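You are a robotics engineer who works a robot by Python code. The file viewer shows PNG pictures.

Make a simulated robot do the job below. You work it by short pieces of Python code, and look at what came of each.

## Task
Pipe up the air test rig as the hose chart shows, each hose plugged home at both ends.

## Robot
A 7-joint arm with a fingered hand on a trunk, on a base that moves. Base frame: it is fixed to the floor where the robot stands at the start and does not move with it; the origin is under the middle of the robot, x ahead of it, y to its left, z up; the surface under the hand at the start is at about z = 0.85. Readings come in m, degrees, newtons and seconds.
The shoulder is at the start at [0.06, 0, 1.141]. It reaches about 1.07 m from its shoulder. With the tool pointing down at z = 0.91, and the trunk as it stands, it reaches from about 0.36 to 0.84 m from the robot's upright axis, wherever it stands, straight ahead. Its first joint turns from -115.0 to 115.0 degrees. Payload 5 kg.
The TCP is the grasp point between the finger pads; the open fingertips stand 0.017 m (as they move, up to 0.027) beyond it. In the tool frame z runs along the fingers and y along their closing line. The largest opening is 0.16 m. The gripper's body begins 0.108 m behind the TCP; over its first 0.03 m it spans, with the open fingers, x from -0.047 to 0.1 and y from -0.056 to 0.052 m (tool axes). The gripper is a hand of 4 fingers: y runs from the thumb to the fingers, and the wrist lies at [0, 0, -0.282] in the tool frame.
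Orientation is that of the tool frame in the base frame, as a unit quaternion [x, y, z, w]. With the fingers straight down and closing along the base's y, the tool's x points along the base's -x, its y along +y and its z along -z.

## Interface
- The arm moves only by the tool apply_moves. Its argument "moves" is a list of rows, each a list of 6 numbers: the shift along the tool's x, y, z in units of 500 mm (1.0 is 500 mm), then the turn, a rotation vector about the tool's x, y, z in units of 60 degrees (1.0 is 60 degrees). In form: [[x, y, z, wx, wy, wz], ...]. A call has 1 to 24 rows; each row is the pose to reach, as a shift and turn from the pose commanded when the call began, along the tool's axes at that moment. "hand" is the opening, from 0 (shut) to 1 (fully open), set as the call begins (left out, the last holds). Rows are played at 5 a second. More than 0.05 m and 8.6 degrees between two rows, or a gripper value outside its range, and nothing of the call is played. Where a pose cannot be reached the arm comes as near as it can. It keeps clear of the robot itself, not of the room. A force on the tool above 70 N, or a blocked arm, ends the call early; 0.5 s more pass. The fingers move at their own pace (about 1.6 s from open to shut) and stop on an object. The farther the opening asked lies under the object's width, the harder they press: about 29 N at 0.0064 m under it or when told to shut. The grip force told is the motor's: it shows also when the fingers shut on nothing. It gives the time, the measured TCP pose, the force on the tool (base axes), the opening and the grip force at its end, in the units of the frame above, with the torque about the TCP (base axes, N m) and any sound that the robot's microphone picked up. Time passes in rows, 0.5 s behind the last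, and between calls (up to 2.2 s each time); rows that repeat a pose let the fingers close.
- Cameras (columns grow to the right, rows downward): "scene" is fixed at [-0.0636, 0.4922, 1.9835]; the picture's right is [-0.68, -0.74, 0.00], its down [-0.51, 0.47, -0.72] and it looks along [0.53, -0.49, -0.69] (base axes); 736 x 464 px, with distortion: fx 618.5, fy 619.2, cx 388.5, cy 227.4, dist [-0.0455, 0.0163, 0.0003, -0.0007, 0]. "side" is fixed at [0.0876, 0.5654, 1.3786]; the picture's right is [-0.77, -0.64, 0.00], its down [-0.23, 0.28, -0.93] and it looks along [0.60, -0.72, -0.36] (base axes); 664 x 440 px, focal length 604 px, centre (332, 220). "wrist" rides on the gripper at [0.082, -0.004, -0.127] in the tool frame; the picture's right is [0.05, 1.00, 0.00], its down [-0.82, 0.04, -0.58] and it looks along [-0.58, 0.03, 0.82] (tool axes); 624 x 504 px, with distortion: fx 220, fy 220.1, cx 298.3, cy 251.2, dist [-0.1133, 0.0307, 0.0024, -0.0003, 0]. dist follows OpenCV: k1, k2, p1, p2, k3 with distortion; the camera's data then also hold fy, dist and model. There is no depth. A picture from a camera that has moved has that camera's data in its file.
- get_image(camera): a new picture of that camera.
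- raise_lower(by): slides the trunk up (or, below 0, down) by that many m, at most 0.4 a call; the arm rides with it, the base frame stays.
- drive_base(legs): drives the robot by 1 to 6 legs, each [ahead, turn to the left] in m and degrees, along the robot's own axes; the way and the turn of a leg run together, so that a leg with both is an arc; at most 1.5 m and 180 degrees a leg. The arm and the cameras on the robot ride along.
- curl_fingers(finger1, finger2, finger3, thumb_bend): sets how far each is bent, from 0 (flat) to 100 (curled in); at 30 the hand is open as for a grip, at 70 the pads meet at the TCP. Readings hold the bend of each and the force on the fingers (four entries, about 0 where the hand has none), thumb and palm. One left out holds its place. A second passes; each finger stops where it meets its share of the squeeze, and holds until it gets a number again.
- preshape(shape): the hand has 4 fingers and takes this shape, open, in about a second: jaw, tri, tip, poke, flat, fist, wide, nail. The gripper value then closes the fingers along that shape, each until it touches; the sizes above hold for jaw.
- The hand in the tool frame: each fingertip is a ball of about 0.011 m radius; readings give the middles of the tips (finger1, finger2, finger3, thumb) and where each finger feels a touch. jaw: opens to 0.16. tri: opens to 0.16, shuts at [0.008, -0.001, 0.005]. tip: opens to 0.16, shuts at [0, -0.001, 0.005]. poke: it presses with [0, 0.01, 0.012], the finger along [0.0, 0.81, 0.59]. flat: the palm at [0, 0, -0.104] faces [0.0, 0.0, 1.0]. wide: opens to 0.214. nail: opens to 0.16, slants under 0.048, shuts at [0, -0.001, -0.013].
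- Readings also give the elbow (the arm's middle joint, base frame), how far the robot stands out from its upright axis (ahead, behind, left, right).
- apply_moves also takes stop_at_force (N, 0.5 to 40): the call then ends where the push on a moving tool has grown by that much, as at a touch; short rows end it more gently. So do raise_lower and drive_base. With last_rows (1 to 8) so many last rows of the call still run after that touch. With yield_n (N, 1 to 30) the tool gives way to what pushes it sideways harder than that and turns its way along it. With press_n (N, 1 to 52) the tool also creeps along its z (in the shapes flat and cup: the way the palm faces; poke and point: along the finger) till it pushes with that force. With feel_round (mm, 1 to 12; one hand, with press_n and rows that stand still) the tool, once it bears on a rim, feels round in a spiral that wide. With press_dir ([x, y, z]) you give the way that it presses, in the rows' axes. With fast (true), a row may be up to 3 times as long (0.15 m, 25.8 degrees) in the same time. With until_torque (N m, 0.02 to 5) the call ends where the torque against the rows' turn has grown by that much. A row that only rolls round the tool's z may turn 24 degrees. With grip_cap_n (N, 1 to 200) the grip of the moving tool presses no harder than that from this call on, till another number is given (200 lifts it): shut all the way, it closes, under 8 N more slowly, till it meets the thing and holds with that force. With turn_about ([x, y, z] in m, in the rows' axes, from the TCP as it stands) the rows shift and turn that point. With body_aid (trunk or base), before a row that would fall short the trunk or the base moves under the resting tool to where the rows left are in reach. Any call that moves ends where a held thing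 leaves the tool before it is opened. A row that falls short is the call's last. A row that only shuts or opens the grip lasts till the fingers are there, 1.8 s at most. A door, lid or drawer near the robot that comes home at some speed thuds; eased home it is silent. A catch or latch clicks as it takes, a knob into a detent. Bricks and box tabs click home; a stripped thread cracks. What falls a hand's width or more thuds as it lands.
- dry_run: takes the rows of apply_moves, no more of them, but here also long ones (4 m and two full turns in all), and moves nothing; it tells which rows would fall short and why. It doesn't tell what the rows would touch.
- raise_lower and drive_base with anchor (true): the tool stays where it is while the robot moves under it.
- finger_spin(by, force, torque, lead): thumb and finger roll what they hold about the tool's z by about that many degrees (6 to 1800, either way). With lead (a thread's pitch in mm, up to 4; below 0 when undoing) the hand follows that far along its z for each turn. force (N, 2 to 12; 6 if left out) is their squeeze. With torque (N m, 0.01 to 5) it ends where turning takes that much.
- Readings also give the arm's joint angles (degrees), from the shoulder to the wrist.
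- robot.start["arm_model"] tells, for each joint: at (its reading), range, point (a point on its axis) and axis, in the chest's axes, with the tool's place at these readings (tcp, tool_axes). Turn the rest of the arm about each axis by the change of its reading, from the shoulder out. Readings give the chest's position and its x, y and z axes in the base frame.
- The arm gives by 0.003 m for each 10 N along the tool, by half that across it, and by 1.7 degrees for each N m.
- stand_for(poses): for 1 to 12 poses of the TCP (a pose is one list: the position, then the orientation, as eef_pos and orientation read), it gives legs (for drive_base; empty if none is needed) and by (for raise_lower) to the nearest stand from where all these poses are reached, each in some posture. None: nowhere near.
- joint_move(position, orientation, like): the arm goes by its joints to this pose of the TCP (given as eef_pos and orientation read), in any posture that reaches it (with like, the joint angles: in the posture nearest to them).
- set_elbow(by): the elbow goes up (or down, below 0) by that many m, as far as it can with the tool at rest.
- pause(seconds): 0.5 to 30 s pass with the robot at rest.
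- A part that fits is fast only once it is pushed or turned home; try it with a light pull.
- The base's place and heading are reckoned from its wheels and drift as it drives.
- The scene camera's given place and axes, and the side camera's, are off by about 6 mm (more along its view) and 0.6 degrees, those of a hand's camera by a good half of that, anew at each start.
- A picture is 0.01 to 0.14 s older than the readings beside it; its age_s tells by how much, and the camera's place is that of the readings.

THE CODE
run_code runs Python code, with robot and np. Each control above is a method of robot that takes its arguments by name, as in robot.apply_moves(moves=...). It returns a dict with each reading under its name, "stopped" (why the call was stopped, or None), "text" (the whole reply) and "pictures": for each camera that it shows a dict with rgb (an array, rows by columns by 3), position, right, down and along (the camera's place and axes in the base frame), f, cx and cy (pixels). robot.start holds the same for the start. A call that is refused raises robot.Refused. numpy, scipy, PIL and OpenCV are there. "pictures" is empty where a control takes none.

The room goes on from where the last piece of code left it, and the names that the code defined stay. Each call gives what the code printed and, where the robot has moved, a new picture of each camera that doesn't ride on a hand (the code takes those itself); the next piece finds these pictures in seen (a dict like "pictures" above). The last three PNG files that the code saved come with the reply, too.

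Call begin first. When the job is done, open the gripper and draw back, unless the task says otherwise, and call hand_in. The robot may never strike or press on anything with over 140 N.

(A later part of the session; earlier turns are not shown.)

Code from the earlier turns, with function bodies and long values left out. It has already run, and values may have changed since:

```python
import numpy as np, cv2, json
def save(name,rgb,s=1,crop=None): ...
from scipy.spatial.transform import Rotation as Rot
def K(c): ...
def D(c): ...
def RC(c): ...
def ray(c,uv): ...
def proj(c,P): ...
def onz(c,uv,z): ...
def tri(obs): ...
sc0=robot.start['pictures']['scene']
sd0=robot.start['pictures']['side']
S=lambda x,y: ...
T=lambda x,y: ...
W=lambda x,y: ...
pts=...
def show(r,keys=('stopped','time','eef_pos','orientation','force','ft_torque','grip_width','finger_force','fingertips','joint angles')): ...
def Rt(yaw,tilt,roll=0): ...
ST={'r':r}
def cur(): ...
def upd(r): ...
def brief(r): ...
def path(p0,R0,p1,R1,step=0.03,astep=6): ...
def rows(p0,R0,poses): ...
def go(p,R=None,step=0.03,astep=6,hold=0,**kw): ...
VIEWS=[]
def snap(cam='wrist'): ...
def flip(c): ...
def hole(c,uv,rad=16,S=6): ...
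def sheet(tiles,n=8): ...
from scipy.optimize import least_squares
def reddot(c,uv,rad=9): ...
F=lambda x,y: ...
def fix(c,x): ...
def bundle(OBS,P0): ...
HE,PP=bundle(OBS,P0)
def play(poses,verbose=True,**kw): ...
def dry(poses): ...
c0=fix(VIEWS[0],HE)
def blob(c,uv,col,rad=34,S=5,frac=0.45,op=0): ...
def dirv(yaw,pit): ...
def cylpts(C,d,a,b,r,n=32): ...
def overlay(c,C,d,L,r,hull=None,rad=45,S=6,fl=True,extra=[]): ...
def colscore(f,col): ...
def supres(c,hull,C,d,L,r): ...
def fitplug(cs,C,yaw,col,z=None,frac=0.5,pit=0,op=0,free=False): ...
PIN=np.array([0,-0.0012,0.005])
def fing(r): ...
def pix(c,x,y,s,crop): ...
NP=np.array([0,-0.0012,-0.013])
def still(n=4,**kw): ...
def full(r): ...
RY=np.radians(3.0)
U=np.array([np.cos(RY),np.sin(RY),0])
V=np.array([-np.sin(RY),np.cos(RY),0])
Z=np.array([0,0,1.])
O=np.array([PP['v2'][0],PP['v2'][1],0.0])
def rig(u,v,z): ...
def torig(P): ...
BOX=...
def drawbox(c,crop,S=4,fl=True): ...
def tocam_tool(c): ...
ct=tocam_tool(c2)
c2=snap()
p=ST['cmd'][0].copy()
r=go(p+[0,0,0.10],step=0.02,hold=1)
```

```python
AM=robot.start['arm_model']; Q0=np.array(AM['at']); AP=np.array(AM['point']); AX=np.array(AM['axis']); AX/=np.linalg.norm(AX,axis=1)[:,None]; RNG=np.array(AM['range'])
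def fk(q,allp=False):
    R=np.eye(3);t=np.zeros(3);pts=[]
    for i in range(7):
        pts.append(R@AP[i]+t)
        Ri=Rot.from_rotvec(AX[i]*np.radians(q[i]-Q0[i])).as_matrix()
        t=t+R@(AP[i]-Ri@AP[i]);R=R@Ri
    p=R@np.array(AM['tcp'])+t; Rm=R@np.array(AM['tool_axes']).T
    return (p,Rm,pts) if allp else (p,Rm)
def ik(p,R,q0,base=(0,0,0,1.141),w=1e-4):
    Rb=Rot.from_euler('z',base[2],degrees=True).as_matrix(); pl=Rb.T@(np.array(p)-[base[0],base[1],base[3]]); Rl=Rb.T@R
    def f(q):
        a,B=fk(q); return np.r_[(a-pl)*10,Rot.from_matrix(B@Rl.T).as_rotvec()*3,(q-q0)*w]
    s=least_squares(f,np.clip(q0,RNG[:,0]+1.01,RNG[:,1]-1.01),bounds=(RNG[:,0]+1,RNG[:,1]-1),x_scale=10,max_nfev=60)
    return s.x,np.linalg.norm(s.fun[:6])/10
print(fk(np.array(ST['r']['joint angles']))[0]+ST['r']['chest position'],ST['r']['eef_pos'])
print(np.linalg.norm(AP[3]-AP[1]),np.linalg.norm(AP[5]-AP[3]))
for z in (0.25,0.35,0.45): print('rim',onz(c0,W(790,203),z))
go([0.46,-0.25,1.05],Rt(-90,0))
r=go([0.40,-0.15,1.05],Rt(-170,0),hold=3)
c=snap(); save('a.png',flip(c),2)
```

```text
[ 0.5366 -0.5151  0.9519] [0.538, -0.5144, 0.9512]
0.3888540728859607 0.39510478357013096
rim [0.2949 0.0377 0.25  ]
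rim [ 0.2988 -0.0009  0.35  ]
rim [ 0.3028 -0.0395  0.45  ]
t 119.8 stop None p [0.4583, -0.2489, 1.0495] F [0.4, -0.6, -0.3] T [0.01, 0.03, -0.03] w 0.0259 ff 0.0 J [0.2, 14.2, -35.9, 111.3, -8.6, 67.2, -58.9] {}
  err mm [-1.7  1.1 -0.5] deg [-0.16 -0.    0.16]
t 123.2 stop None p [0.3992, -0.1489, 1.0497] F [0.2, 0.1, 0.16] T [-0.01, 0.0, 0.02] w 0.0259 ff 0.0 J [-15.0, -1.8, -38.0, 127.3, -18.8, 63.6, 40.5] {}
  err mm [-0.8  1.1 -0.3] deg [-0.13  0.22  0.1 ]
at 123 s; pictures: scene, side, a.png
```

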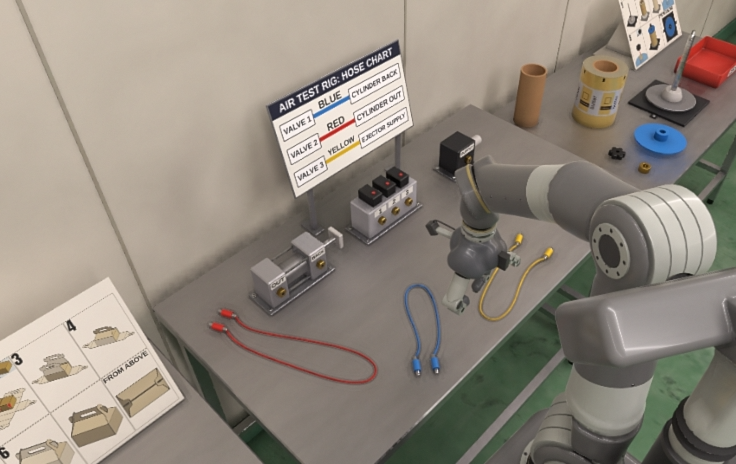

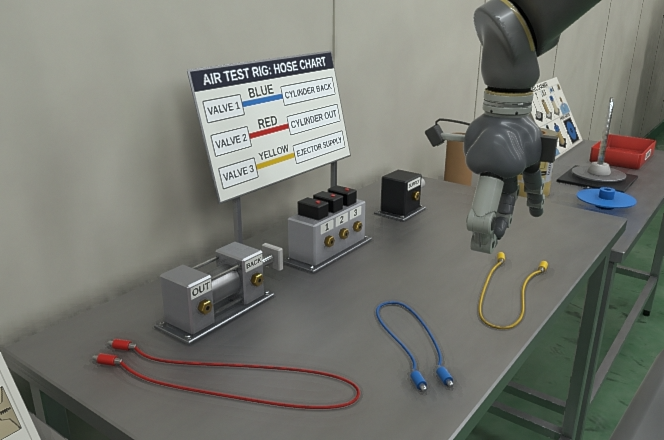

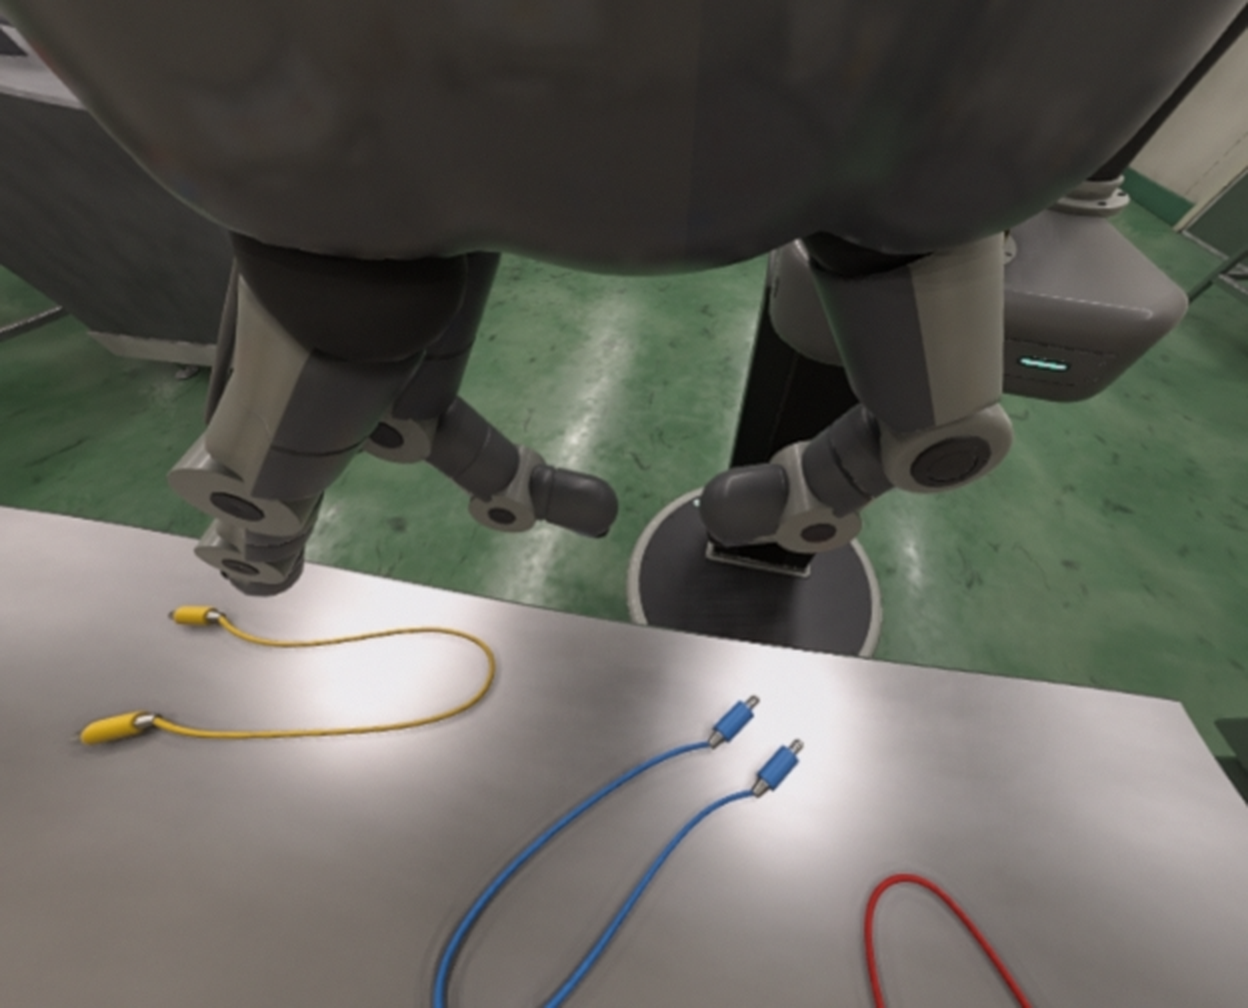

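```python
go([0.38,-0.35,1.05],Rt(-90,0))
go([0.25,-0.45,1.03],Rt(-10,0),hold=3)
cu1=snap()
go([0.22,-0.45,0.93],Rt(0,0),hold=3)
cu2=snap(); save('a.png',flip(cu1),2); save('b.png',flip(cu2),2)
```

```text
t 126.8 stop None p [0.3784, -0.3495, 1.0496] F [-0.4, -0.3, 0.0] T [0.03, -0.02, 0.06] w 0.0259 ff 0.1 J [10.7, 16.0, -42.3, 110.5, -6.2, 68.4, -77.5] {}
  err mm [-1.6  0.5 -0.4] deg [-0.   -0.    0.16]
t 130.3 stop None p [0.2504, -0.4499, 1.0311] F [0.37, -0.17, -0.03] T [-0.01, -0.02, 0.01] w 0.0259 ff 0.0 J [43.4, 17.2, -27.5, 109.3, -7.9, 65.3, -173.2] {}
  err mm [0.4 0.1 1.1] deg [-0.03 -0.34 -0.21]
t 131.8 stop None p [0.2208, -0.4495, 0.9301] F [-0.16, -0.48, -0.35] T [-0.01, 0.02, 0.02] w 0.0259 ff 0.1 J [70.6, 23.2, 0.2, 115.7, -12.5, 47.9, -172.8] {}
  err mm [0.8 0.5 0.1] deg [ 0.11 -0.11  0.  ]
at 132 s; pictures: scene, side, a.png, b.png
```

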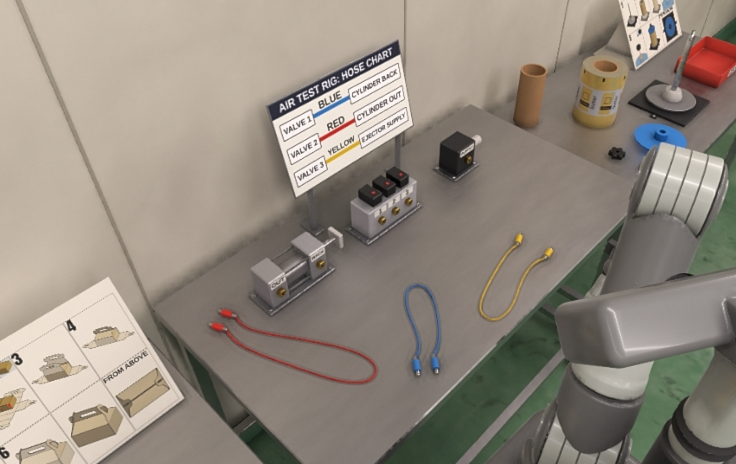

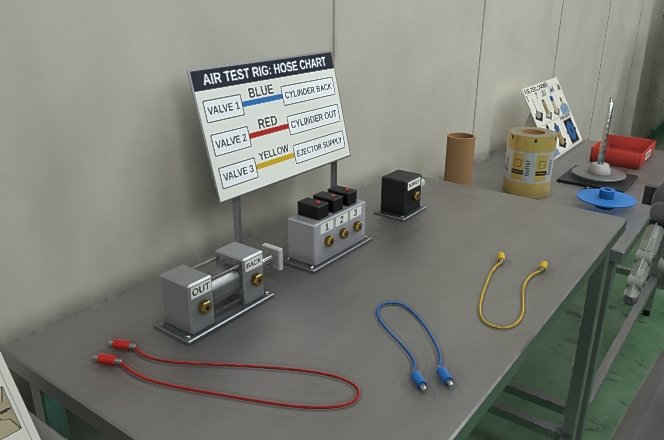

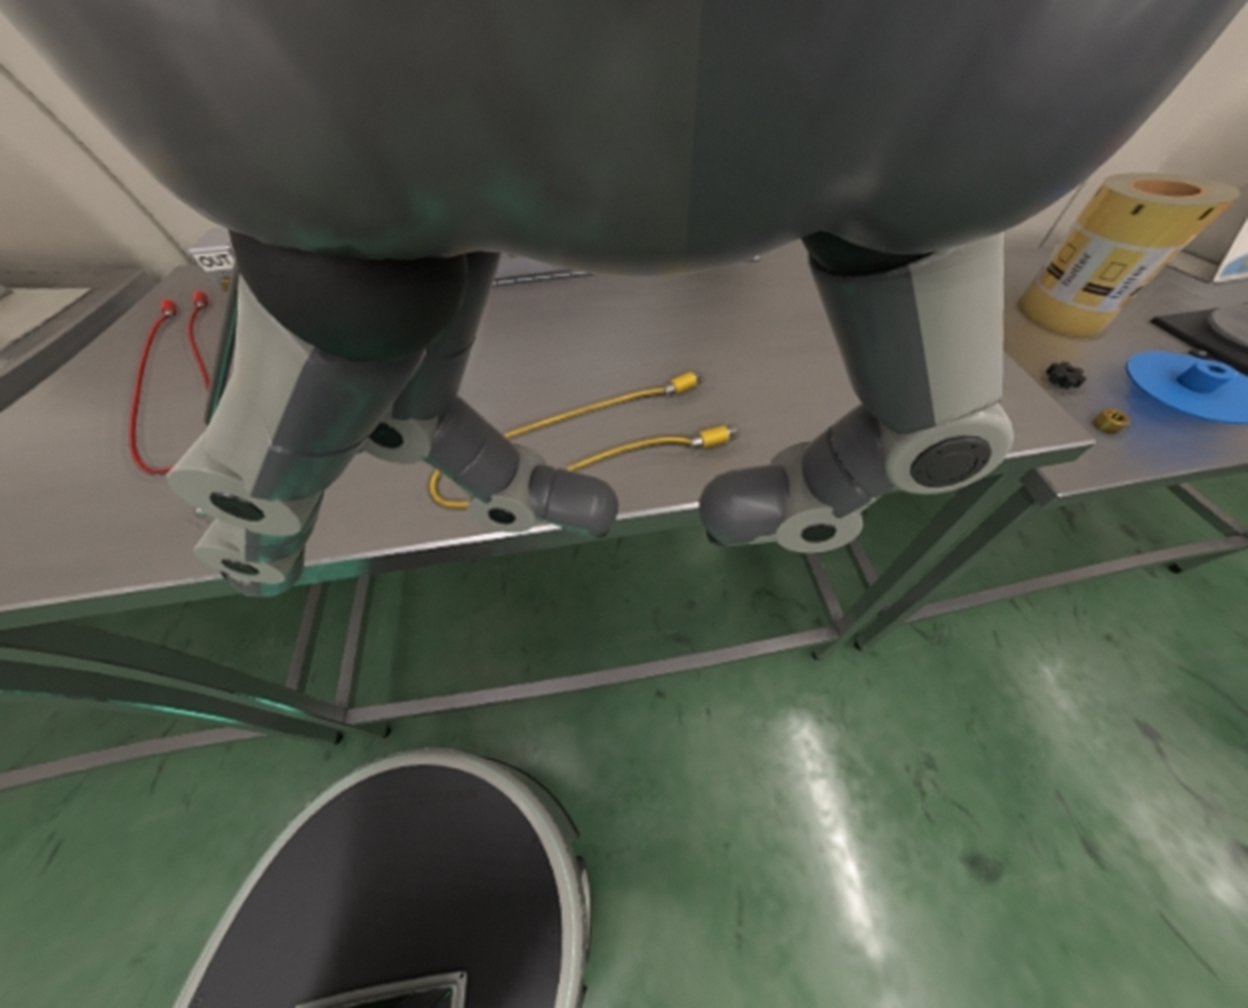

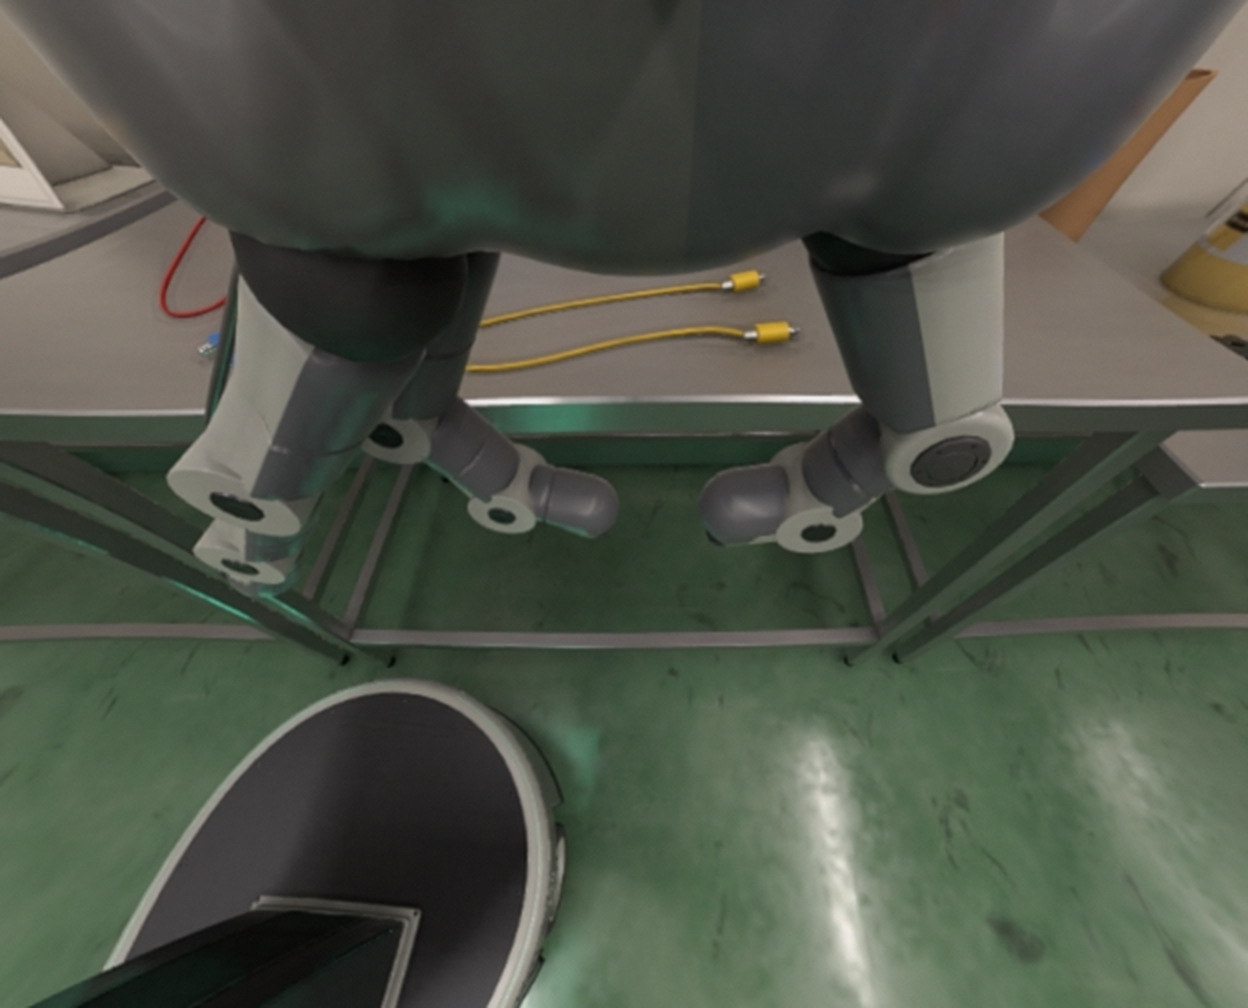

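```python
f1,f2=fix(cu1,HE),fix(cu2,HE); PX=lambda x,y:pix(None,x,y,2,(0,0))
for n,a,b in [('footL',(387,733),(392,663)),('footR',(815,655),(849,662)),('railL',(348,723),(352,642)),('railR',(838,639),(880,640))]:
    print(n,*tri([(f1,PX(*a)),(f2,PX(*b))]),onz(f2,PX(*b),0.0),onz(f2,PX(*b),0.19))
for a in [(395,680),(530,740)]: print(onz(f2,PX(*a),0.25),onz(f2,PX(*a),0.3))
def insR(tilt,roll,yaw=3.0): return Rt(yaw,tilt,roll)
PC=np.array([0,-0.001,-0.009])
q00=np.array([40,45,20,80,-20,60,-120.])
for base in [(0.0,0,0,1.141),(0.05,-0.3,0,1.141),(0.05,-0.4,0,1.141),(0.03,-0.35,0,1.141)]:
    print(base)
    for k,ro in [('v1',15),('back',35),('v2',35),('out',0),('v3',38),('sup',0)]:
        R=insR(5,ro); p=PP[k]-0.016*U-R@PC
        q,e=ik(p,R,q00,base); print('  ',k,np.round(q),round(e*1e3,1))
    for n,p,yaw in [('b1',[0.445,-0.053,0.85],146),('y2',[0.455,-0.53,0.85],-79)]:
        q,e=ik(p,Rt(yaw,5),np.array([0,20,20,100,0,60,-160 if yaw>0 else -60.]),base); print('  ',n,np.round(q),round(e*1e3,1))
```

```text
footL [0.3746 0.1964 0.0168] [array([-0.1,  0.1]), array([ 0.1, -0.1])] [0.3787 0.2065 0.    ] [0.3355 0.0891 0.19  ]
footR [ 0.4495 -0.9257 -0.038 ] [array([-0.5, -0.2]), array([0.5, 0.3])] [ 0.4375 -0.9118  0.    ] [ 0.3837 -0.8293  0.19  ]
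railL [0.3649 0.1783 0.2112] [array([-0., -0.]), array([0., 0.])] [0.4213 0.3343 0.    ] [0.3705 0.194  0.19  ]
railR [ 0.3939 -0.8452  0.2992] [array([-0.4, -0.1]), array([0.5, 0.2])] [ 0.4934 -1.0024  0.    ] [ 0.4297 -0.9037  0.19  ]
[0.2915 0.035  0.25  ] [0.282  0.0052 0.3   ]
[ 0.2121 -0.2374  0.25  ] [ 0.2075 -0.2505  0.3   ]
(0.0, 0, 0, 1.141)
   v1 [  30.   76.   16.   26.  -30.   98. -148.] 0.0
   back [  32.   66.   31.   57.  -16.   80. -134.] 0.0
   v2 [  39.   86.   41.   12.  -47.  114. -159.] 50.7
   out [  5.  52.  15.  72. -32.  61. -96.] 0.0
   v3 [  42.   86.   36.   12.  -40.  113. -161.] 79.9
   sup [  43.   83.   19.   12.  -38.   79. -155.] 118.8
   b1 [  50.   37.   48.  141.  -90.   31. -171.] 78.1
   y2 [ 48.  50.  -7.  82.  -9.  51. -79.] 0.0
(0.05, -0.3, 0, 1.141)
   v1 [  20.   50.   25.   81.  -19.   57. -109.] 0.0
   back [  16.   57.   36.   82.   -5.   48. -106.] 0.0
   v2 [  35.   60.   34.   72.  -12.   69. -130.] 0.0
   out [-23.  58.  13.  60. -35.  70. -75.] 0.0
   v3 [  38.   64.   33.   65.  -14.   78. -136.] 0.0
   sup [  33.   62.   14.   52.  -32.   74. -135.] 0.0
   b1 [  16.   45.   57.  126.  -65.   48. -171.] 0.0
   y2 [ 20.  26. -12. 131.  -2.  24. -52.] 0.0
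(0.05, -0.4, 0, 1.141)
   v1 [ 11.  50.  24.  80. -19.  54. -99.] 0.0
   back [  5.  58.  34.  76.  -4.  45. -97.] 0.0
   v2 [  29.   58.   35.   78.   -8.   60. -120.] 0.0
   out [-33.  71.  10.  33. -37.  85. -78.] 0.0
   v3 [  33.   61.   36.   74.   -9.   66. -127.] 0.0
   sup [  27.   55.   15.   66.  -31.   65. -123.] 0.0
   b1 [  -4.   45.   48.  115.  -55.   48. -171.] 0.0
   y2 [  4.  23. -14. 137.  -2.  21. -37.] 0.0
(0.03, -0.35, 0, 1.141)
   v1 [  14.   52.   24.   76.  -20.   59. -105.] 0.0
   back [   9.   59.   35.   74.   -6.   50. -102.] 0.0
   v2 [  30.   61.   34.   70.  -11.   68. -125.] 0.0
   out [-28.  68.  11.  41. -37.  81. -79.] 0.0
   v3 [  33.   65.   34.   64.  -13.   75. -132.] 0.0
   sup [  29.   61.   14.   53.  -32.   73. -130.] 0.0
   b1 [   9.   49.   57.  118.  -66.   53. -171.] 0.0
   y2 [ 12.  26. -13. 131.  -2.  24. -44.] 0.0
at 132 s; pictures: none, as the robot has not moved
```

```python
known={k:PP[k] for k in ['v1','v2','v3','out','back','sup']}
known.update(y1=np.array([0.4934,-0.5222,0.8575]),y2=np.array([0.4552,-0.5306,0.8575]))
cb_=[v for v in VIEWS if abs(v['tp'][0]-0.3992)<1e-3][0]
b2,yb2,_=fitplug([cb_],onz(fix(cb_,HE),PX(733,720),0.857),146,'b',z=0.8575)
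b1,yb1,_=fitplug([cb_],onz(fix(cb_,HE),PX(777,766),0.857),146,'b',z=0.8575)
cr_=VIEWS[13]; MP=lambda x,y:pix(None,x*1872/1848-1248,y*2016/1990-1512,1,(0,0))
r2,yr2,_=fitplug([cr_],onz(fix(cr_,HE),MP(1414,1779),0.857),40,'r',z=0.8575)
r1,yr1,_=fitplug([cr_],onz(fix(cr_,HE),MP(1442,1768),0.857),40,'r',z=0.8575)
known.update(b1=b1,b2=b2,r1=r1,r2=r2)
CAL={}
for name,cam,j in [('scene',sc0,0),('side',sd0,1)]:
    ks=list(known)
    s=least_squares(lambda x:np.r_[np.concatenate([(proj(fix(cam,x),known[k])[0]-pts[k][j][1])/0.5 for k in ks]),x[:3]/0.008,x[3:]/0.012],np.zeros(6),x_scale=0.001,loss='soft_l1')
    CAL[name]=s.x; print(name,s.x,np.round(s.fun[:-6]*.5,1))
def topmap(c,x0=0.33,x1=0.92,y0=-0.75,y1=0.30,z=0.853,res=0.0007):
    xs=np.arange(x1,x0,-res);ys=np.arange(y1,y0,-res);X,Y=np.meshgrid(xs,ys,indexing='ij')
    P=np.c_[X.ravel(),Y.ravel(),np.full(X.size,z)]
    Xc=(P-c['position'])@RC(c).T; a=Xc[:,:2]/Xc[:,2:]; k=D(c); r2=(a**2).sum(1)
    f=1+k[0]*r2+k[1]*r2**2; u=a[:,0]*f+2*k[2]*a[:,0]*a[:,1]+k[3]*(r2+2*a[:,0]**2); v=a[:,1]*f+k[2]*(r2+2*a[:,1]**2)+2*k[3]*a[:,0]*a[:,1]
    im=cv2.remap(c['rgb'],(u*c['f']+c['cx']).reshape(X.shape).astype(np.float32),(v*c.get('fy',c['f'])+c['cy']).reshape(X.shape).astype(np.float32),cv2.INTER_CUBIC)
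    for x in np.arange(0.4,x1,0.1):
        i=int((x1-x)/res); im[i,::3]=255; cv2.putText(im,f'{x:.1f}',(2,i-2),0,.5,(255,255,255),1)
    for y in np.arange(-0.7,y1,0.1):
        i=int((y1-y)/res); im[::3,i]=255; cv2.putText(im,f'{y:.1f}',(i+2,14),0,.5,(255,255,255),1)
    return im
def tm(): save('map.png',topmap(fix(snap('scene'),CAL['scene'])))
tm()
```

```text
plug [  0.4233  -0.0877   0.8575 142.9784   0.026    0.007 ] rms 0.7867218236298027
plug [  0.4465  -0.0551   0.8575 143.9521   0.026    0.007 ] rms 0.8269974198659115
plug [ 0.8247  0.2029  0.8575 15.7206  0.026   0.007 ] rms 3.8977009841392722
plug [ 0.843   0.1663  0.8575 16.8186  0.026   0.007 ] rms 5.065267701592406
scene [-0.004   0.0002  0.0041 -0.0047  0.0053  0.0112] [ 0.7 -0.3  0.4  0.1  0.7  0.1  0.4  0.4  0.2 -0.1  0.5  0.2 -0.7 -0.  -0.8 -0.4 -0.3 -0.  -0.1 -0.3 -0.7  0.2 -0.5  0.1]
side [-0.0038  0.0055 -0.0064 -0.0046  0.0042 -0.0035] [ 0.3 -0.3  0.4  0.   0.   0.1 -0.1 -0.3  0.2 -0.6  0.4 -0.  -0.4  0.3 -0.3 -0.1  0.1 -0.1 -0.1 -0.   0.   0.7 -0.3  0.4]
at 132 s; pictures: map.png
```

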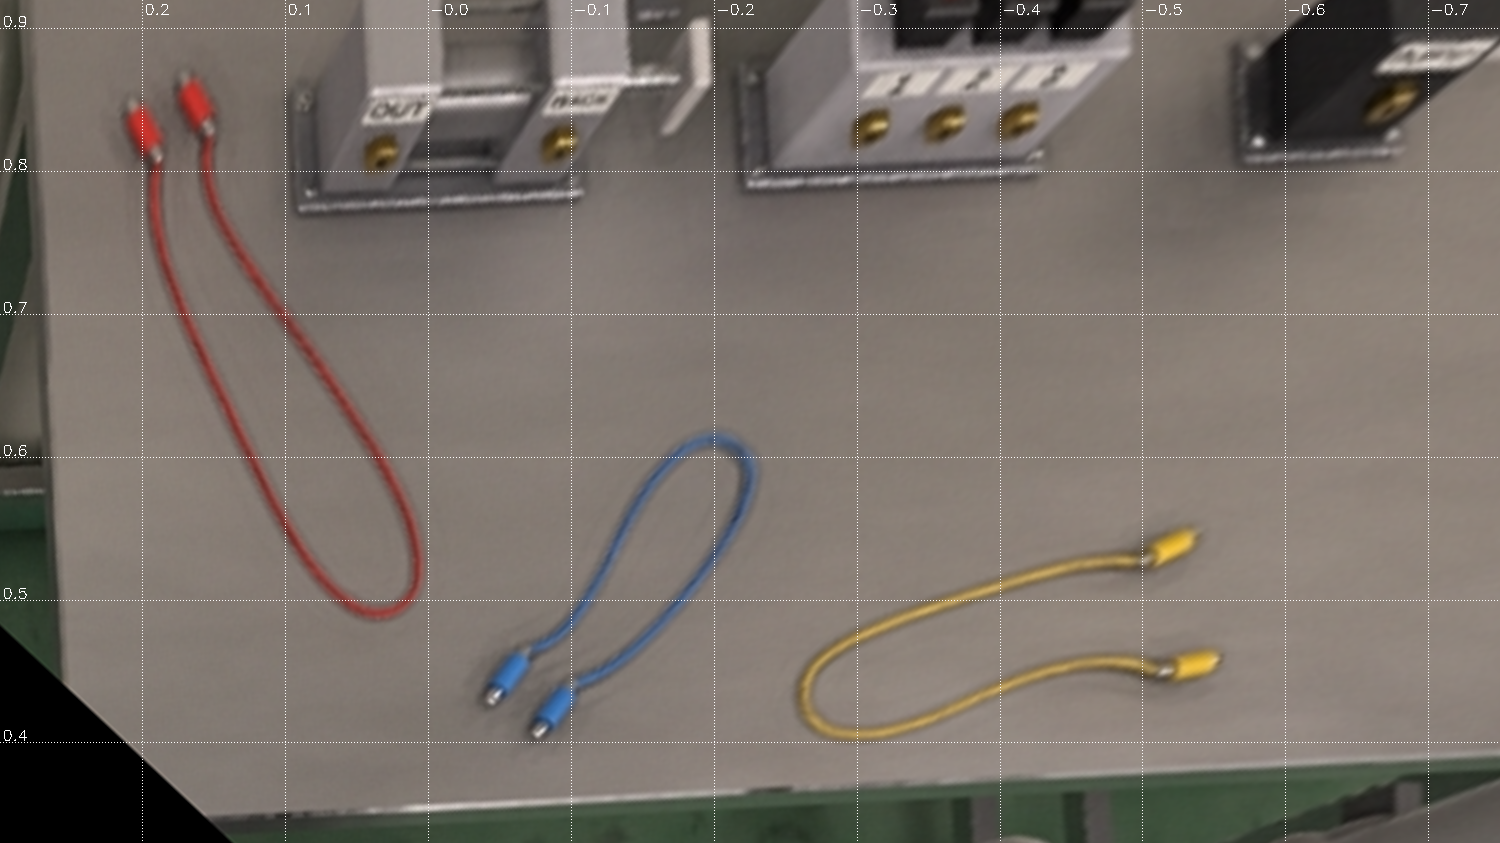

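```python
go([0.25,-0.45,1.03],Rt(-15,0))
go([0.43,-0.20,1.02],Rt(-36,0))
r=upd(robot.drive_base(legs=[[0.04,0]])); print(r['text']); ST['cmd']=cur()
r=upd(robot.preshape(shape='tip')); r=upd(robot.pause(seconds=1))
R=Rt(-36,0)
r=go(np.array([b1[0],b1[1],0.90])-R@PIN,R,hold=8,hand=0.15)
r=still(3)
c=snap(); b1,yb1,t=fitplug([c],b1,144,'b',z=0.8575); b2,yb2,t2=fitplug([c],b2,144,'b',z=0.8575); save('t.png',np.hstack(t+t2))
```

```text
t 133.1 stop None p [0.2504, -0.448, 1.031] F [0.6, -1.1, 0.1] T [0.01, -0.01, 0.03] w 0.0259 ff 0.1 J [68.1, 15.4, 1.4, 109.3, -18.2, 64.7, -159.1] {}
  err mm [0.4 2.  1. ] deg [-0.23  0.03 -0.06]
t 135.7 stop None p [0.4294, -0.1988, 1.02] F [-0.3, -0.5, 0.7] T [0.03, -0.03, 0.04] w 0.0259 ff 0.0 J [40.1, 7.7, 12.9, 121.8, -18.6, 59.3, -95.2] {}
  err mm [-0.6  1.2  0. ] deg [-0.33  0.11 -0.25]
time: 136.8
eef_pos: [0.4696, -0.1997, 1.0196]
orientation: [0.31, 0.951, -0.002, 0.001]
force: [0.7, -0.8, -0.3]
ft_torque: [-0.02, 0.01, -0.01]
grip_width: 0.0259
finger_force: 0.1
shape: nail
bend: [2.0, 69.0, 2.0, 53.0]
finger forces: [0.1, 0.1, 0.0, 0.0, 0.0, 0.1]
fingertips: [[0.0304, 0.125, -0.0148], [-0.0006, 0.0248, -0.0123], [-0.03, 0.1238, -0.0146], [-0.0005, -0.0262, -0.0139]]
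joint angles: [40.2, 7.7, 12.9, 121.7, -18.4, 59.2, -95.6]
elbow: [0.174, -0.053, 1.5193]
trunk travel left (down, up): [-0.751, 0.239]
robot x, y, heading: [0.0447, -0.0021, -0.3]
stands out: [0.546, 0.302, 0.345, 0.345]
chest position: [0.0407, -0.0014, 1.1412]
chest axes: [[1.0, 0.0001, -0.0007], [-0.0001, 1.0, 0.0], [0.0007, 0.0, 1.0]]
t 142.1 stop None p [0.4478, -0.0525, 0.9051] F [-0.18, 0.16, -0.1] T [-0.02, 0.01, 0.04] w 0.0223 ff 0.1 J [25.2, 13.3, 17.6, 137.8, -17.4, 34.5, -63.3] {}
  err mm [0.6 1.6 0.1] deg [-0.25 -0.04 -0.11]
t 142.8 stop None p [0.4478, -0.0525, 0.9051] F [0.25, -0.19, -0.19] T [0.01, 0.0, -0.02] w 0.023 ff 0.0 J [25.2, 13.3, 17.6, 137.8, -17.4, 34.5, -63.3] {}
tips [-0.0005, 0.0218, 0.0069] [-0.0007, -0.0244, 0.0039] ff [0.0, 0.1, 0.0, 0.0, 0.1, 0.0] touch None
plug [  0.4463  -0.0548   0.8575 143.0898   0.026    0.007 ] rms 0.3128573407352656
plug [  0.4226  -0.087    0.8575 142.3587   0.026    0.007 ] rms 1.2786932941562432
at 143 s; pictures: scene, side, t.png
```

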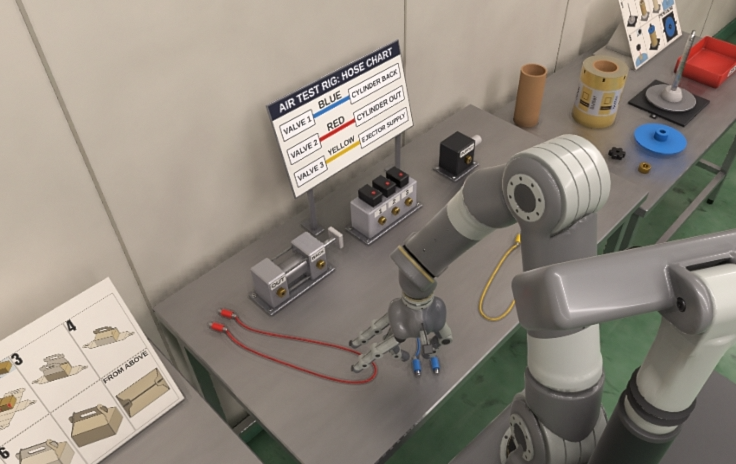

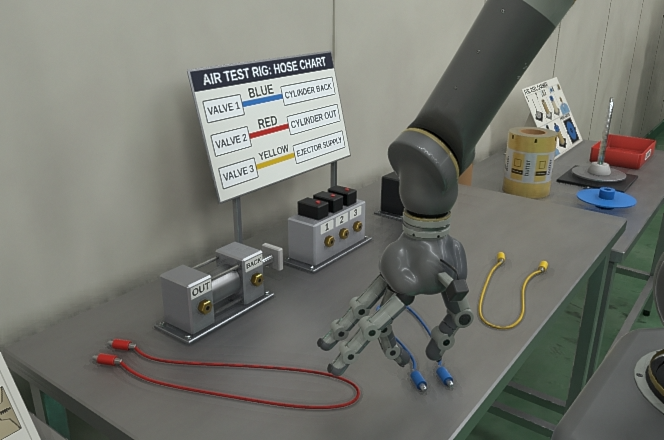

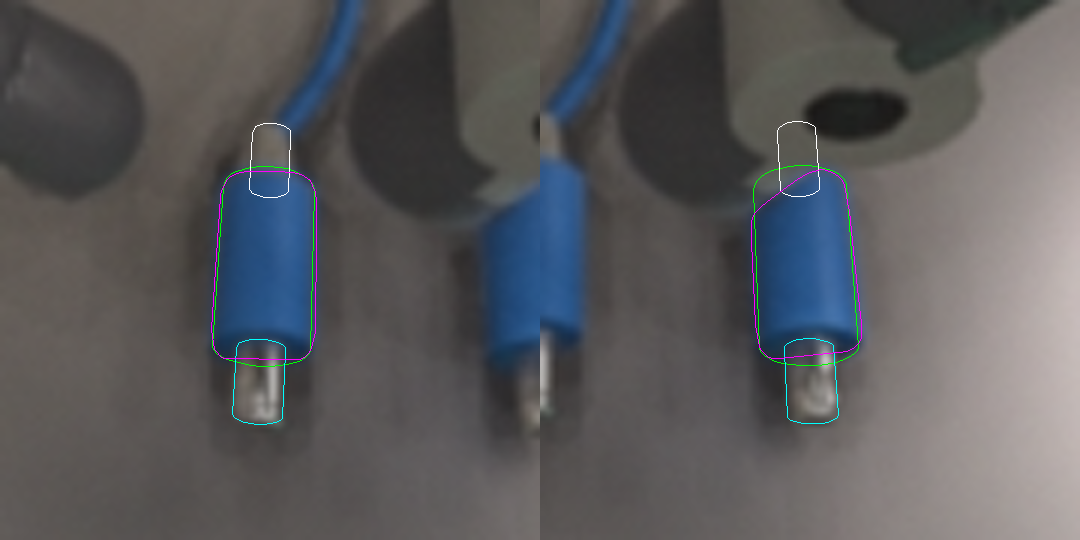

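```python
def trim(p,R,n=1,**kw):
    for i in range(n):
        ST['cmd']=cur(); r=go(p,R,hold=2,**kw)
    return r
def slide(C,hyaw,dist,tilt=0):
    R=Rt(hyaw,tilt); s=R[:,1]
    G=np.array([C[0],C[1],0.882])+s*0.0015
    go(G-R@PIN,R,hold=1,verbose=False); trim(G-R@PIN,R)
    G[2]=0.8665+0.001*(tilt>10)
    r=go(G-R@PIN,R,step=0.004,stop_at_force=4)
    if r.get('bad'): return r
    r=go(ST['cmd'][0]+s*dist,step=0.005,hold=1)
    go(ST['cmd'][0]-s*0.004*np.sign(dist),verbose=False)
    return go(ST['cmd'][0]+[0,0,0.045],step=0.015,hold=1)
r=slide(b1,yb1-180,0.044)
if not r.get('bad'):
    r=upd(robot.preshape(shape='nail')); r=upd(robot.pause(seconds=1))
    r=go(ST['cmd'][0]+[0,0,-0.02],hold=10,hand=0.165); r=still(2)
    c=snap(); b1,yb1,t=fitplug([c],b1+0.04*Rt(yb1-180,0)[:,1],144,'b',z=0.8575); save('t.png',t[0]); save('a.png',flip(c),2)
```

```text
t 144.4 stop None p [0.4483, -0.0518, 0.8866] F [0.12, -0.03, 0.22] T [-0.02, 0.0, -0.01] w 0.023 ff 0.1 J [24.5, 16.2, 16.6, 138.2, -17.7, 30.4, -60.2] {}
  err mm [ 0.3  0.9 -0.4] deg [ 0.14 -0.29 -0.18]
t 145.6 stop None p [0.4469, -0.0527, 0.8705] F [0.4, 0.2, -0.7] T [0.03, 0.01, 0.02] w 0.023 ff 0.1 J [23.4, 18.6, 15.4, 138.5, -18.7, 27.5, -57.9] {}
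  err mm [-1.1 -0.  -1. ] deg [ 0.25 -0.33 -0.18]
t 147.9 stop None p [0.4741, -0.0179, 0.8704] F [0.4, -0.4, 0.0] T [0.01, -0.01, -0.01] w 0.0232 ff 0.0 J [17.1, 20.8, 15.4, 134.6, -19.9, 29.5, -51.9] {}
  err mm [-0.3 -0.4 -1.1] deg [ 0.18 -0.18 -0.18]
t 149.9 stop None p [0.4731, -0.0217, 0.916] F [-1.4, 0.5, -0.7] T [-0.02, 0.01, 0.01] w 0.0229 ff 0.0 J [20.4, 13.9, 18.2, 134.4, -17.4, 37.4, -58.7] {}
  err mm [ 1.1 -1.  -0.5] deg [ 0.14 -0.29 -0.18]
t 154.5 stop None p [0.4732, -0.021, 0.894] F [0.16, -0.13, -0.07] T [0.02, -0.01, -0.02] w 0.0292 ff 0.1 J [19.3, 17.0, 17.1, 134.6, -18.5, 34.0, -55.9] {}
  err mm [ 1.2 -0.3 -2.5] deg [ 0.22 -0.07 -0.18]
t 155.1 stop None p [0.4731, -0.021, 0.894] F [-0.17, 0.17, 0.15] T [0.02, -0.02, -0.02] w 0.026 ff 0.1 J [19.3, 17.0, 17.1, 134.6, -18.5, 34.0, -55.9] {}
tips [0.0, 0.0233, -0.0117] [-0.0003, -0.0261, -0.0143] ff [0.1, 0.1, 0.0, 0.0, 0.0, 0.1] touch None
plug [  0.4702  -0.0253   0.8575 128.7319   0.026    0.007 ] rms 0.2669259114202024
at 155 s; pictures: scene, side, t.png, a.png
```

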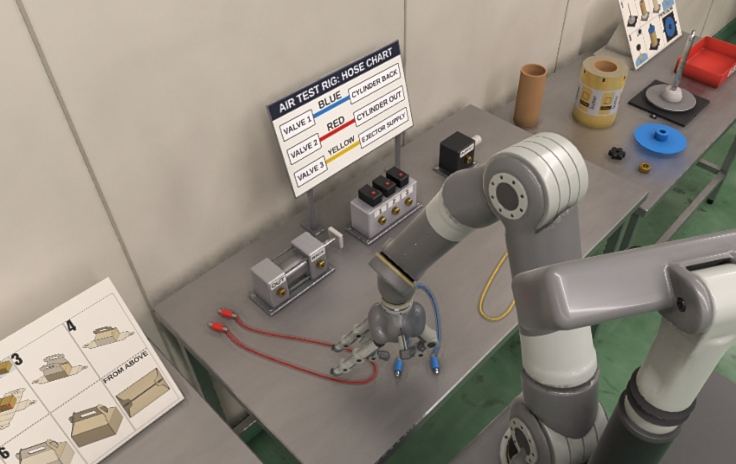

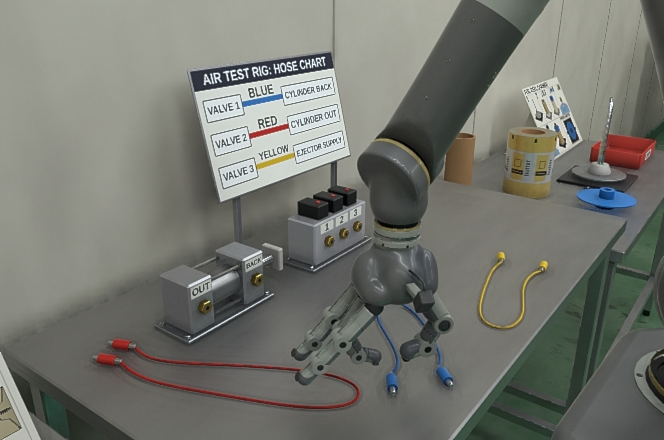

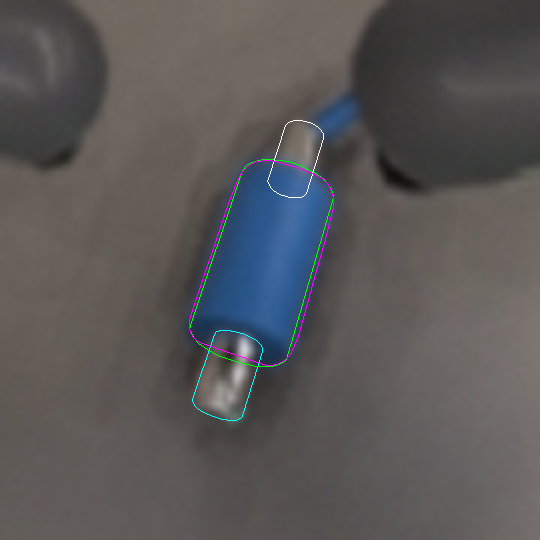

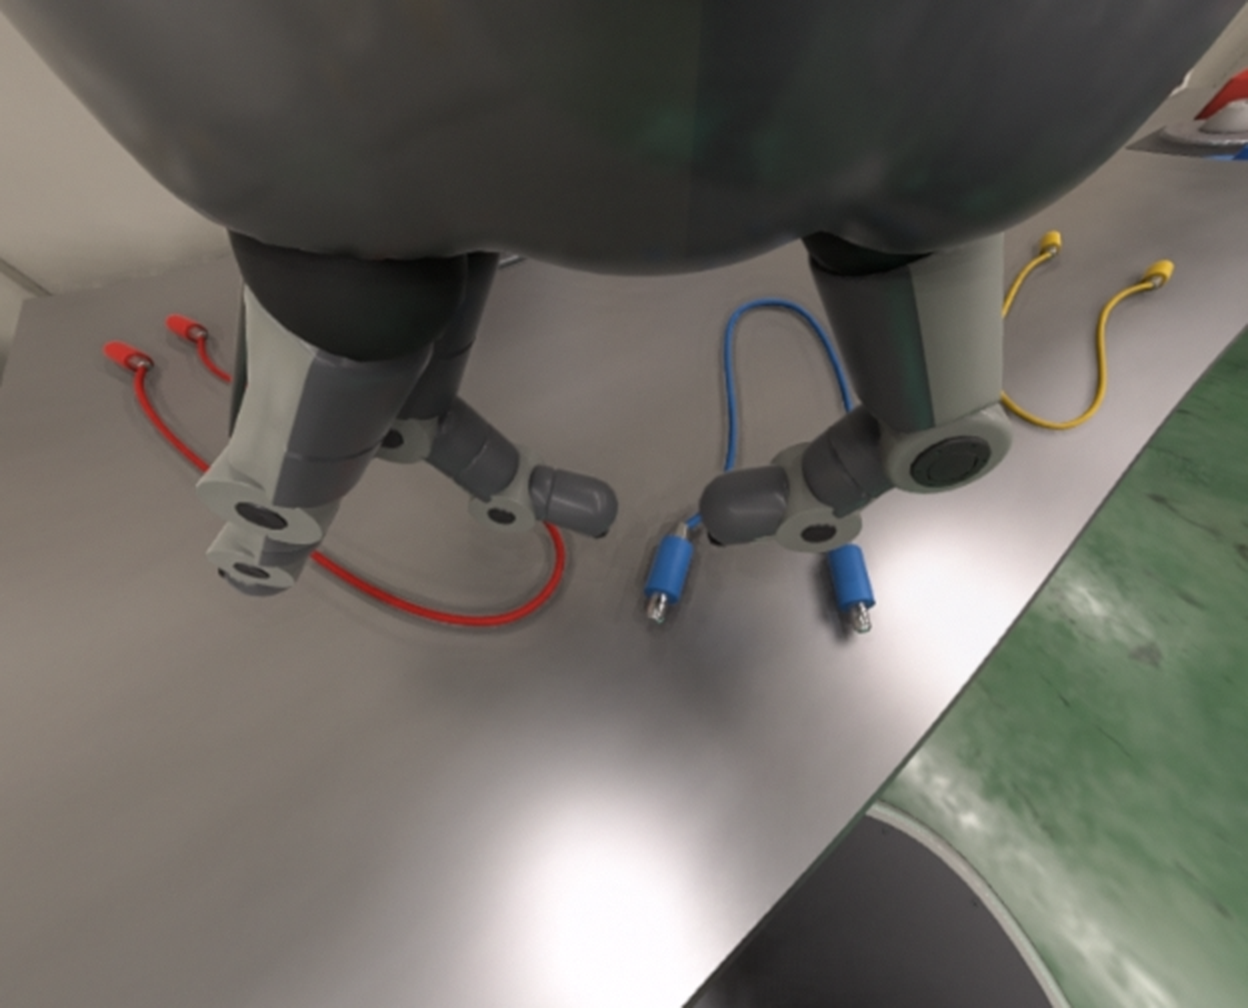

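```python
def press(n=4,**kw):
    r=upd(robot.apply_moves(moves=[[0]*6]*n,**kw)); ST['cmd']=cur(); return r
def grasp(C,yaw,col,flipd=False,tilt=5,back=0.003,cap=25,lift=0.035):
    hy=yaw-180 if flipd else yaw
    R=Rt(hy,tilt); d=dirv(yaw,0)
    G=np.array([C[0],C[1],0.890])-back*d
    go(G-R@NP,R,hold=3,verbose=False)
    c=snap(); C,yaw,t=fitplug([c],C,yaw,col,z=0.8575)
    hy=yaw-180 if flipd else yaw
    R=Rt(hy,tilt); d=dirv(yaw,0)
    G=np.array([C[0],C[1],0.880])-back*d
    trim(G-R@NP,R,verbose=False)
    G[2]=0.8675; go(G-R@NP,R,step=0.005,hold=1,verbose=False); trim(G-R@NP,R)
    r=press(8,press_n=3); brief(r); full(r)
    c0=snap()
    r=press(8,press_n=3,hand=0.0,grip_cap_n=5); brief(r); full(r)
    c1=snap()
    r=go(ST['cmd'][0]+[0,0,0.016],step=0.004,hold=1,verbose=False)
    if r.get('bad'): return r
    r=go(ST['cmd'][0]+[0,0,lift-0.016],step=0.006,hold=1,verbose=False)
    if r.get('bad'): return r
    r=still(4,grip_cap_n=12)
    if cap>12: r=still(4,grip_cap_n=cap)
    r=upd(robot.curl_fingers(finger1=0,finger3=0)); r=upd(robot.pause(seconds=0.6)); full(r); ST['cmd']=cur()
    c2=snap()
    save('g.png',np.hstack([flip(c)[200:330,270:390] for c in (c0,c1,c2)]),4)
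    return r
r=grasp(b1,yb1,'b',flipd=True,tilt=0,back=0.0,cap=20)
```

```text
plug [  0.4712  -0.024    0.8575 128.1721   0.026    0.007 ] rms 0.3019922471338056
t 158.8 stop None p [0.4709, -0.0231, 0.8548] F [-0.21, -0.47, 0.12] T [0.04, -0.03, -0.01] w 0.0263 ff 0.1 J [13.4, 22.8, 10.9, 134.7, -18.1, 27.4, -37.9] {}
  err mm [-1.2  0.2  0.3] deg [-0.31  0.41 -0.28]
t 160.9 stop None p [0.471, -0.0215, 0.8506] F [0.0, -0.12, 0.31] T [0.06, -0.1, -0.04] w 0.027 ff 0.0 J [13.2, 23.7, 10.6, 134.8, -18.1, 25.9, -37.2] {}
bend [0.0, 69.0, 1.0, 54.0] tips [[0.0293, 0.1248, -0.0149], [0.0, 0.0233, -0.0117], [-0.0299, 0.1244, -0.0138], [-0.0003, -0.0261, -0.0143]] 
  ff [0.0, 0.0, 0.1, 0.1, 0.1, 0.1] touch None
t 163.7 stop None p [0.4735, -0.022, 0.8513] F [1.77, 1.51, 4.88] T [0.29, -0.5, -0.02] w 0.0089 ff 4.5 J [14.0, 23.1, 11.2, 135.1, -17.3, 25.3, -37.9] {}
bend [11.0, 73.0, 9.0, 58.0] tips [[0.0293, 0.1144, -0.0061], [-0.0002, 0.0138, -0.0118], [-0.0297, 0.1154, -0.007], [0.0001, -0.0193, -0.0143]] 
  ff [1.5, 3.8, 0.0, 0.1, 4.0, 0.0] touch [[0.0299, 0.1139, 0.0039], [-0.0002, 0.0047, -0.009], None, [0.0004, -0.009, -0.0109]]
t 167.3 stop None p [0.4729, -0.0218, 0.8857] F [0.15, -0.08, 0.08] T [0.0, -0.01, 0.05] w 0.0077 ff 11.9 J [15.0, 18.4, 12.6, 134.4, -17.2, 32.7, -41.4] {}
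tips [0.0005, 0.0125, -0.0124] [-0.0002, -0.0178, -0.0141] ff [0.0, 9.3, 0.0, 0.1, 9.8, 0.0] touch [None, [0.0, 0.0053, -0.0097], None, [0.0, -0.0087, -0.0109]]
t 168.2 stop None p [0.4729, -0.0218, 0.8857] F [-0.08, -0.17, -0.13] T [0.0, 0.03, -0.02] w 0.0065 ff 19.6 J [15.0, 18.4, 12.6, 134.4, -17.2, 32.7, -41.4] {}
tips [-0.0002, 0.0124, -0.0124] [-0.0002, -0.0178, -0.0141] ff [0.0, 16.3, 0.1, 0.1, 16.8, 0.0] touch [None, [-0.0004, 0.0035, -0.01], None, [0.0006, -0.008, -0.0108]]
bend [2.0, 74.0, 5.0, 58.0] tips [[0.0297, 0.124, -0.0138], [-0.0002, 0.0124, -0.0124], [-0.0296, 0.1217, -0.0137], [-0.0002, -0.0178, -0.0141]] 
  ff [0.0, 16.4, 0.1, 0.0, 16.8, 0.2] touch [None, [0.0002, 0.0051, -0.0104], None, [0.0007, -0.0095, -0.0117]]
at 170 s; pictures: scene, side, g.png
```

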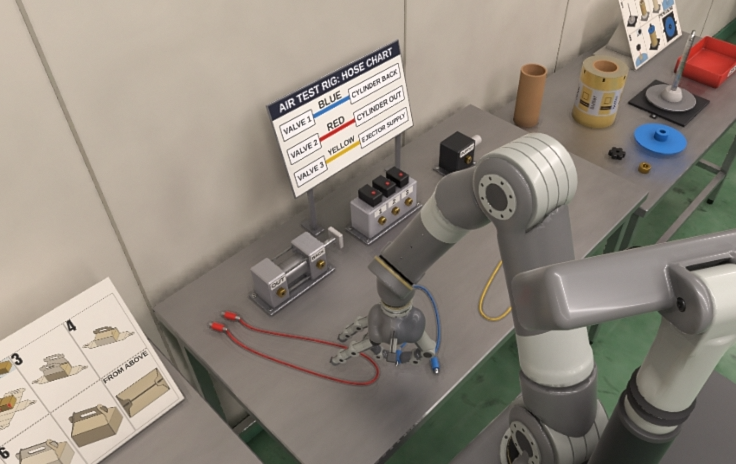

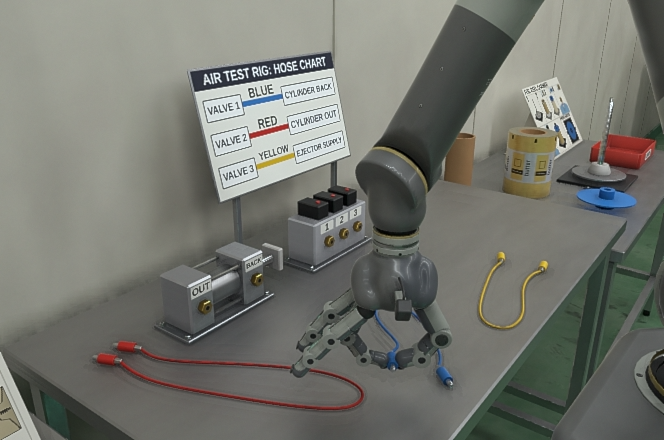

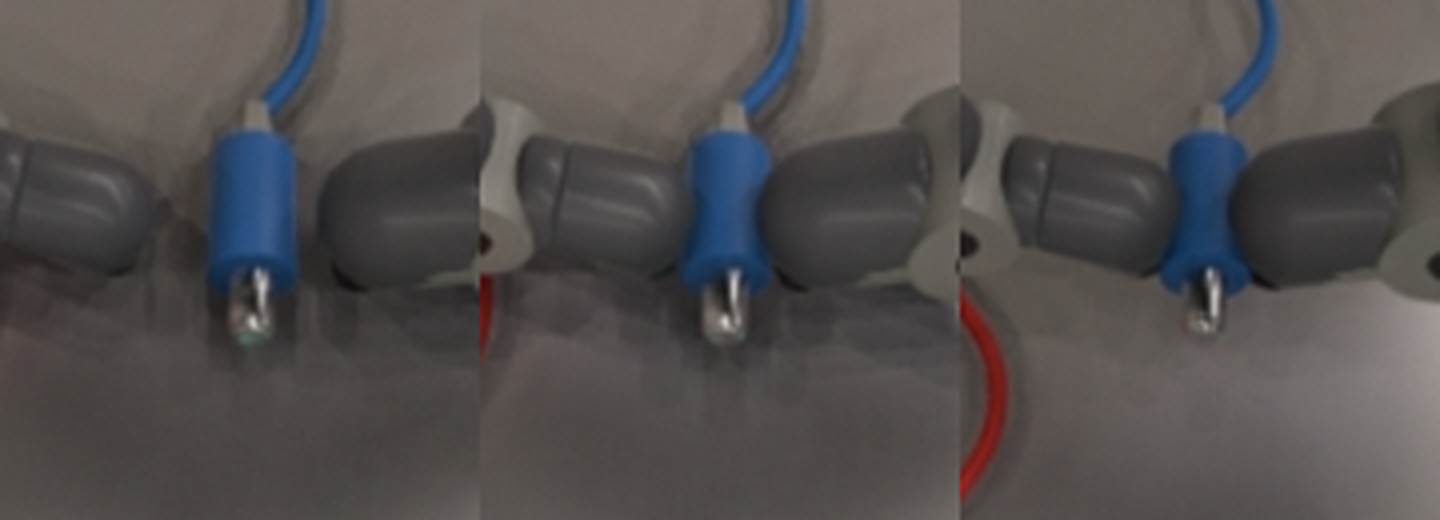

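```python
def via(wps,step=0.02,astep=5,hold=1,**kw):
    ps=[];p0,R0=ST['cmd']
    for p,R in wps:
        p=np.array(p,float); ps+=path(p0,R0,p,R,step,astep); p0,R0=p,R
    return play(ps+[ps[-1]]*hold,**kw)
r=via([([0.50,-0.02,0.915],Rt(-65,0)),([0.57,-0.05,0.92],Rt(-100,0)),([0.63,-0.15,0.92],Rt(-140,0)),([0.65,-0.26,0.90],Rt(-177,0))]); full(r)
c=snap(); save('a.png',flip(c),2); tm()
```

```text
t 176.1 stop None p [0.648, -0.2601, 0.8999] F [1.3, -0.2, 0.7] T [-0.01, -0.01, -0.03] w 0.1302 ff 16.5 J [13.4, 42.0, -16.9, 89.8, -0.9, 58.6, 35.6] {}
  err mm [-2.  -0.1 -0.1] deg [ 0.01 -0.23  0.21]
bend [2.0, 74.0, 5.0, 58.0] tips [[0.0297, 0.124, -0.0138], [-0.0002, 0.0124, -0.0124], [-0.0298, 0.1215, -0.0133], [-0.0002, -0.0178, -0.0141]] 
  ff [0.0, 16.3, 0.1, 0.1, 16.7, 0.0] touch [None, [-0.0004, 0.0053, -0.0094], None, [-0.0002, -0.0094, -0.011]]
at 176 s; pictures: scene, side, a.png, map.png
```

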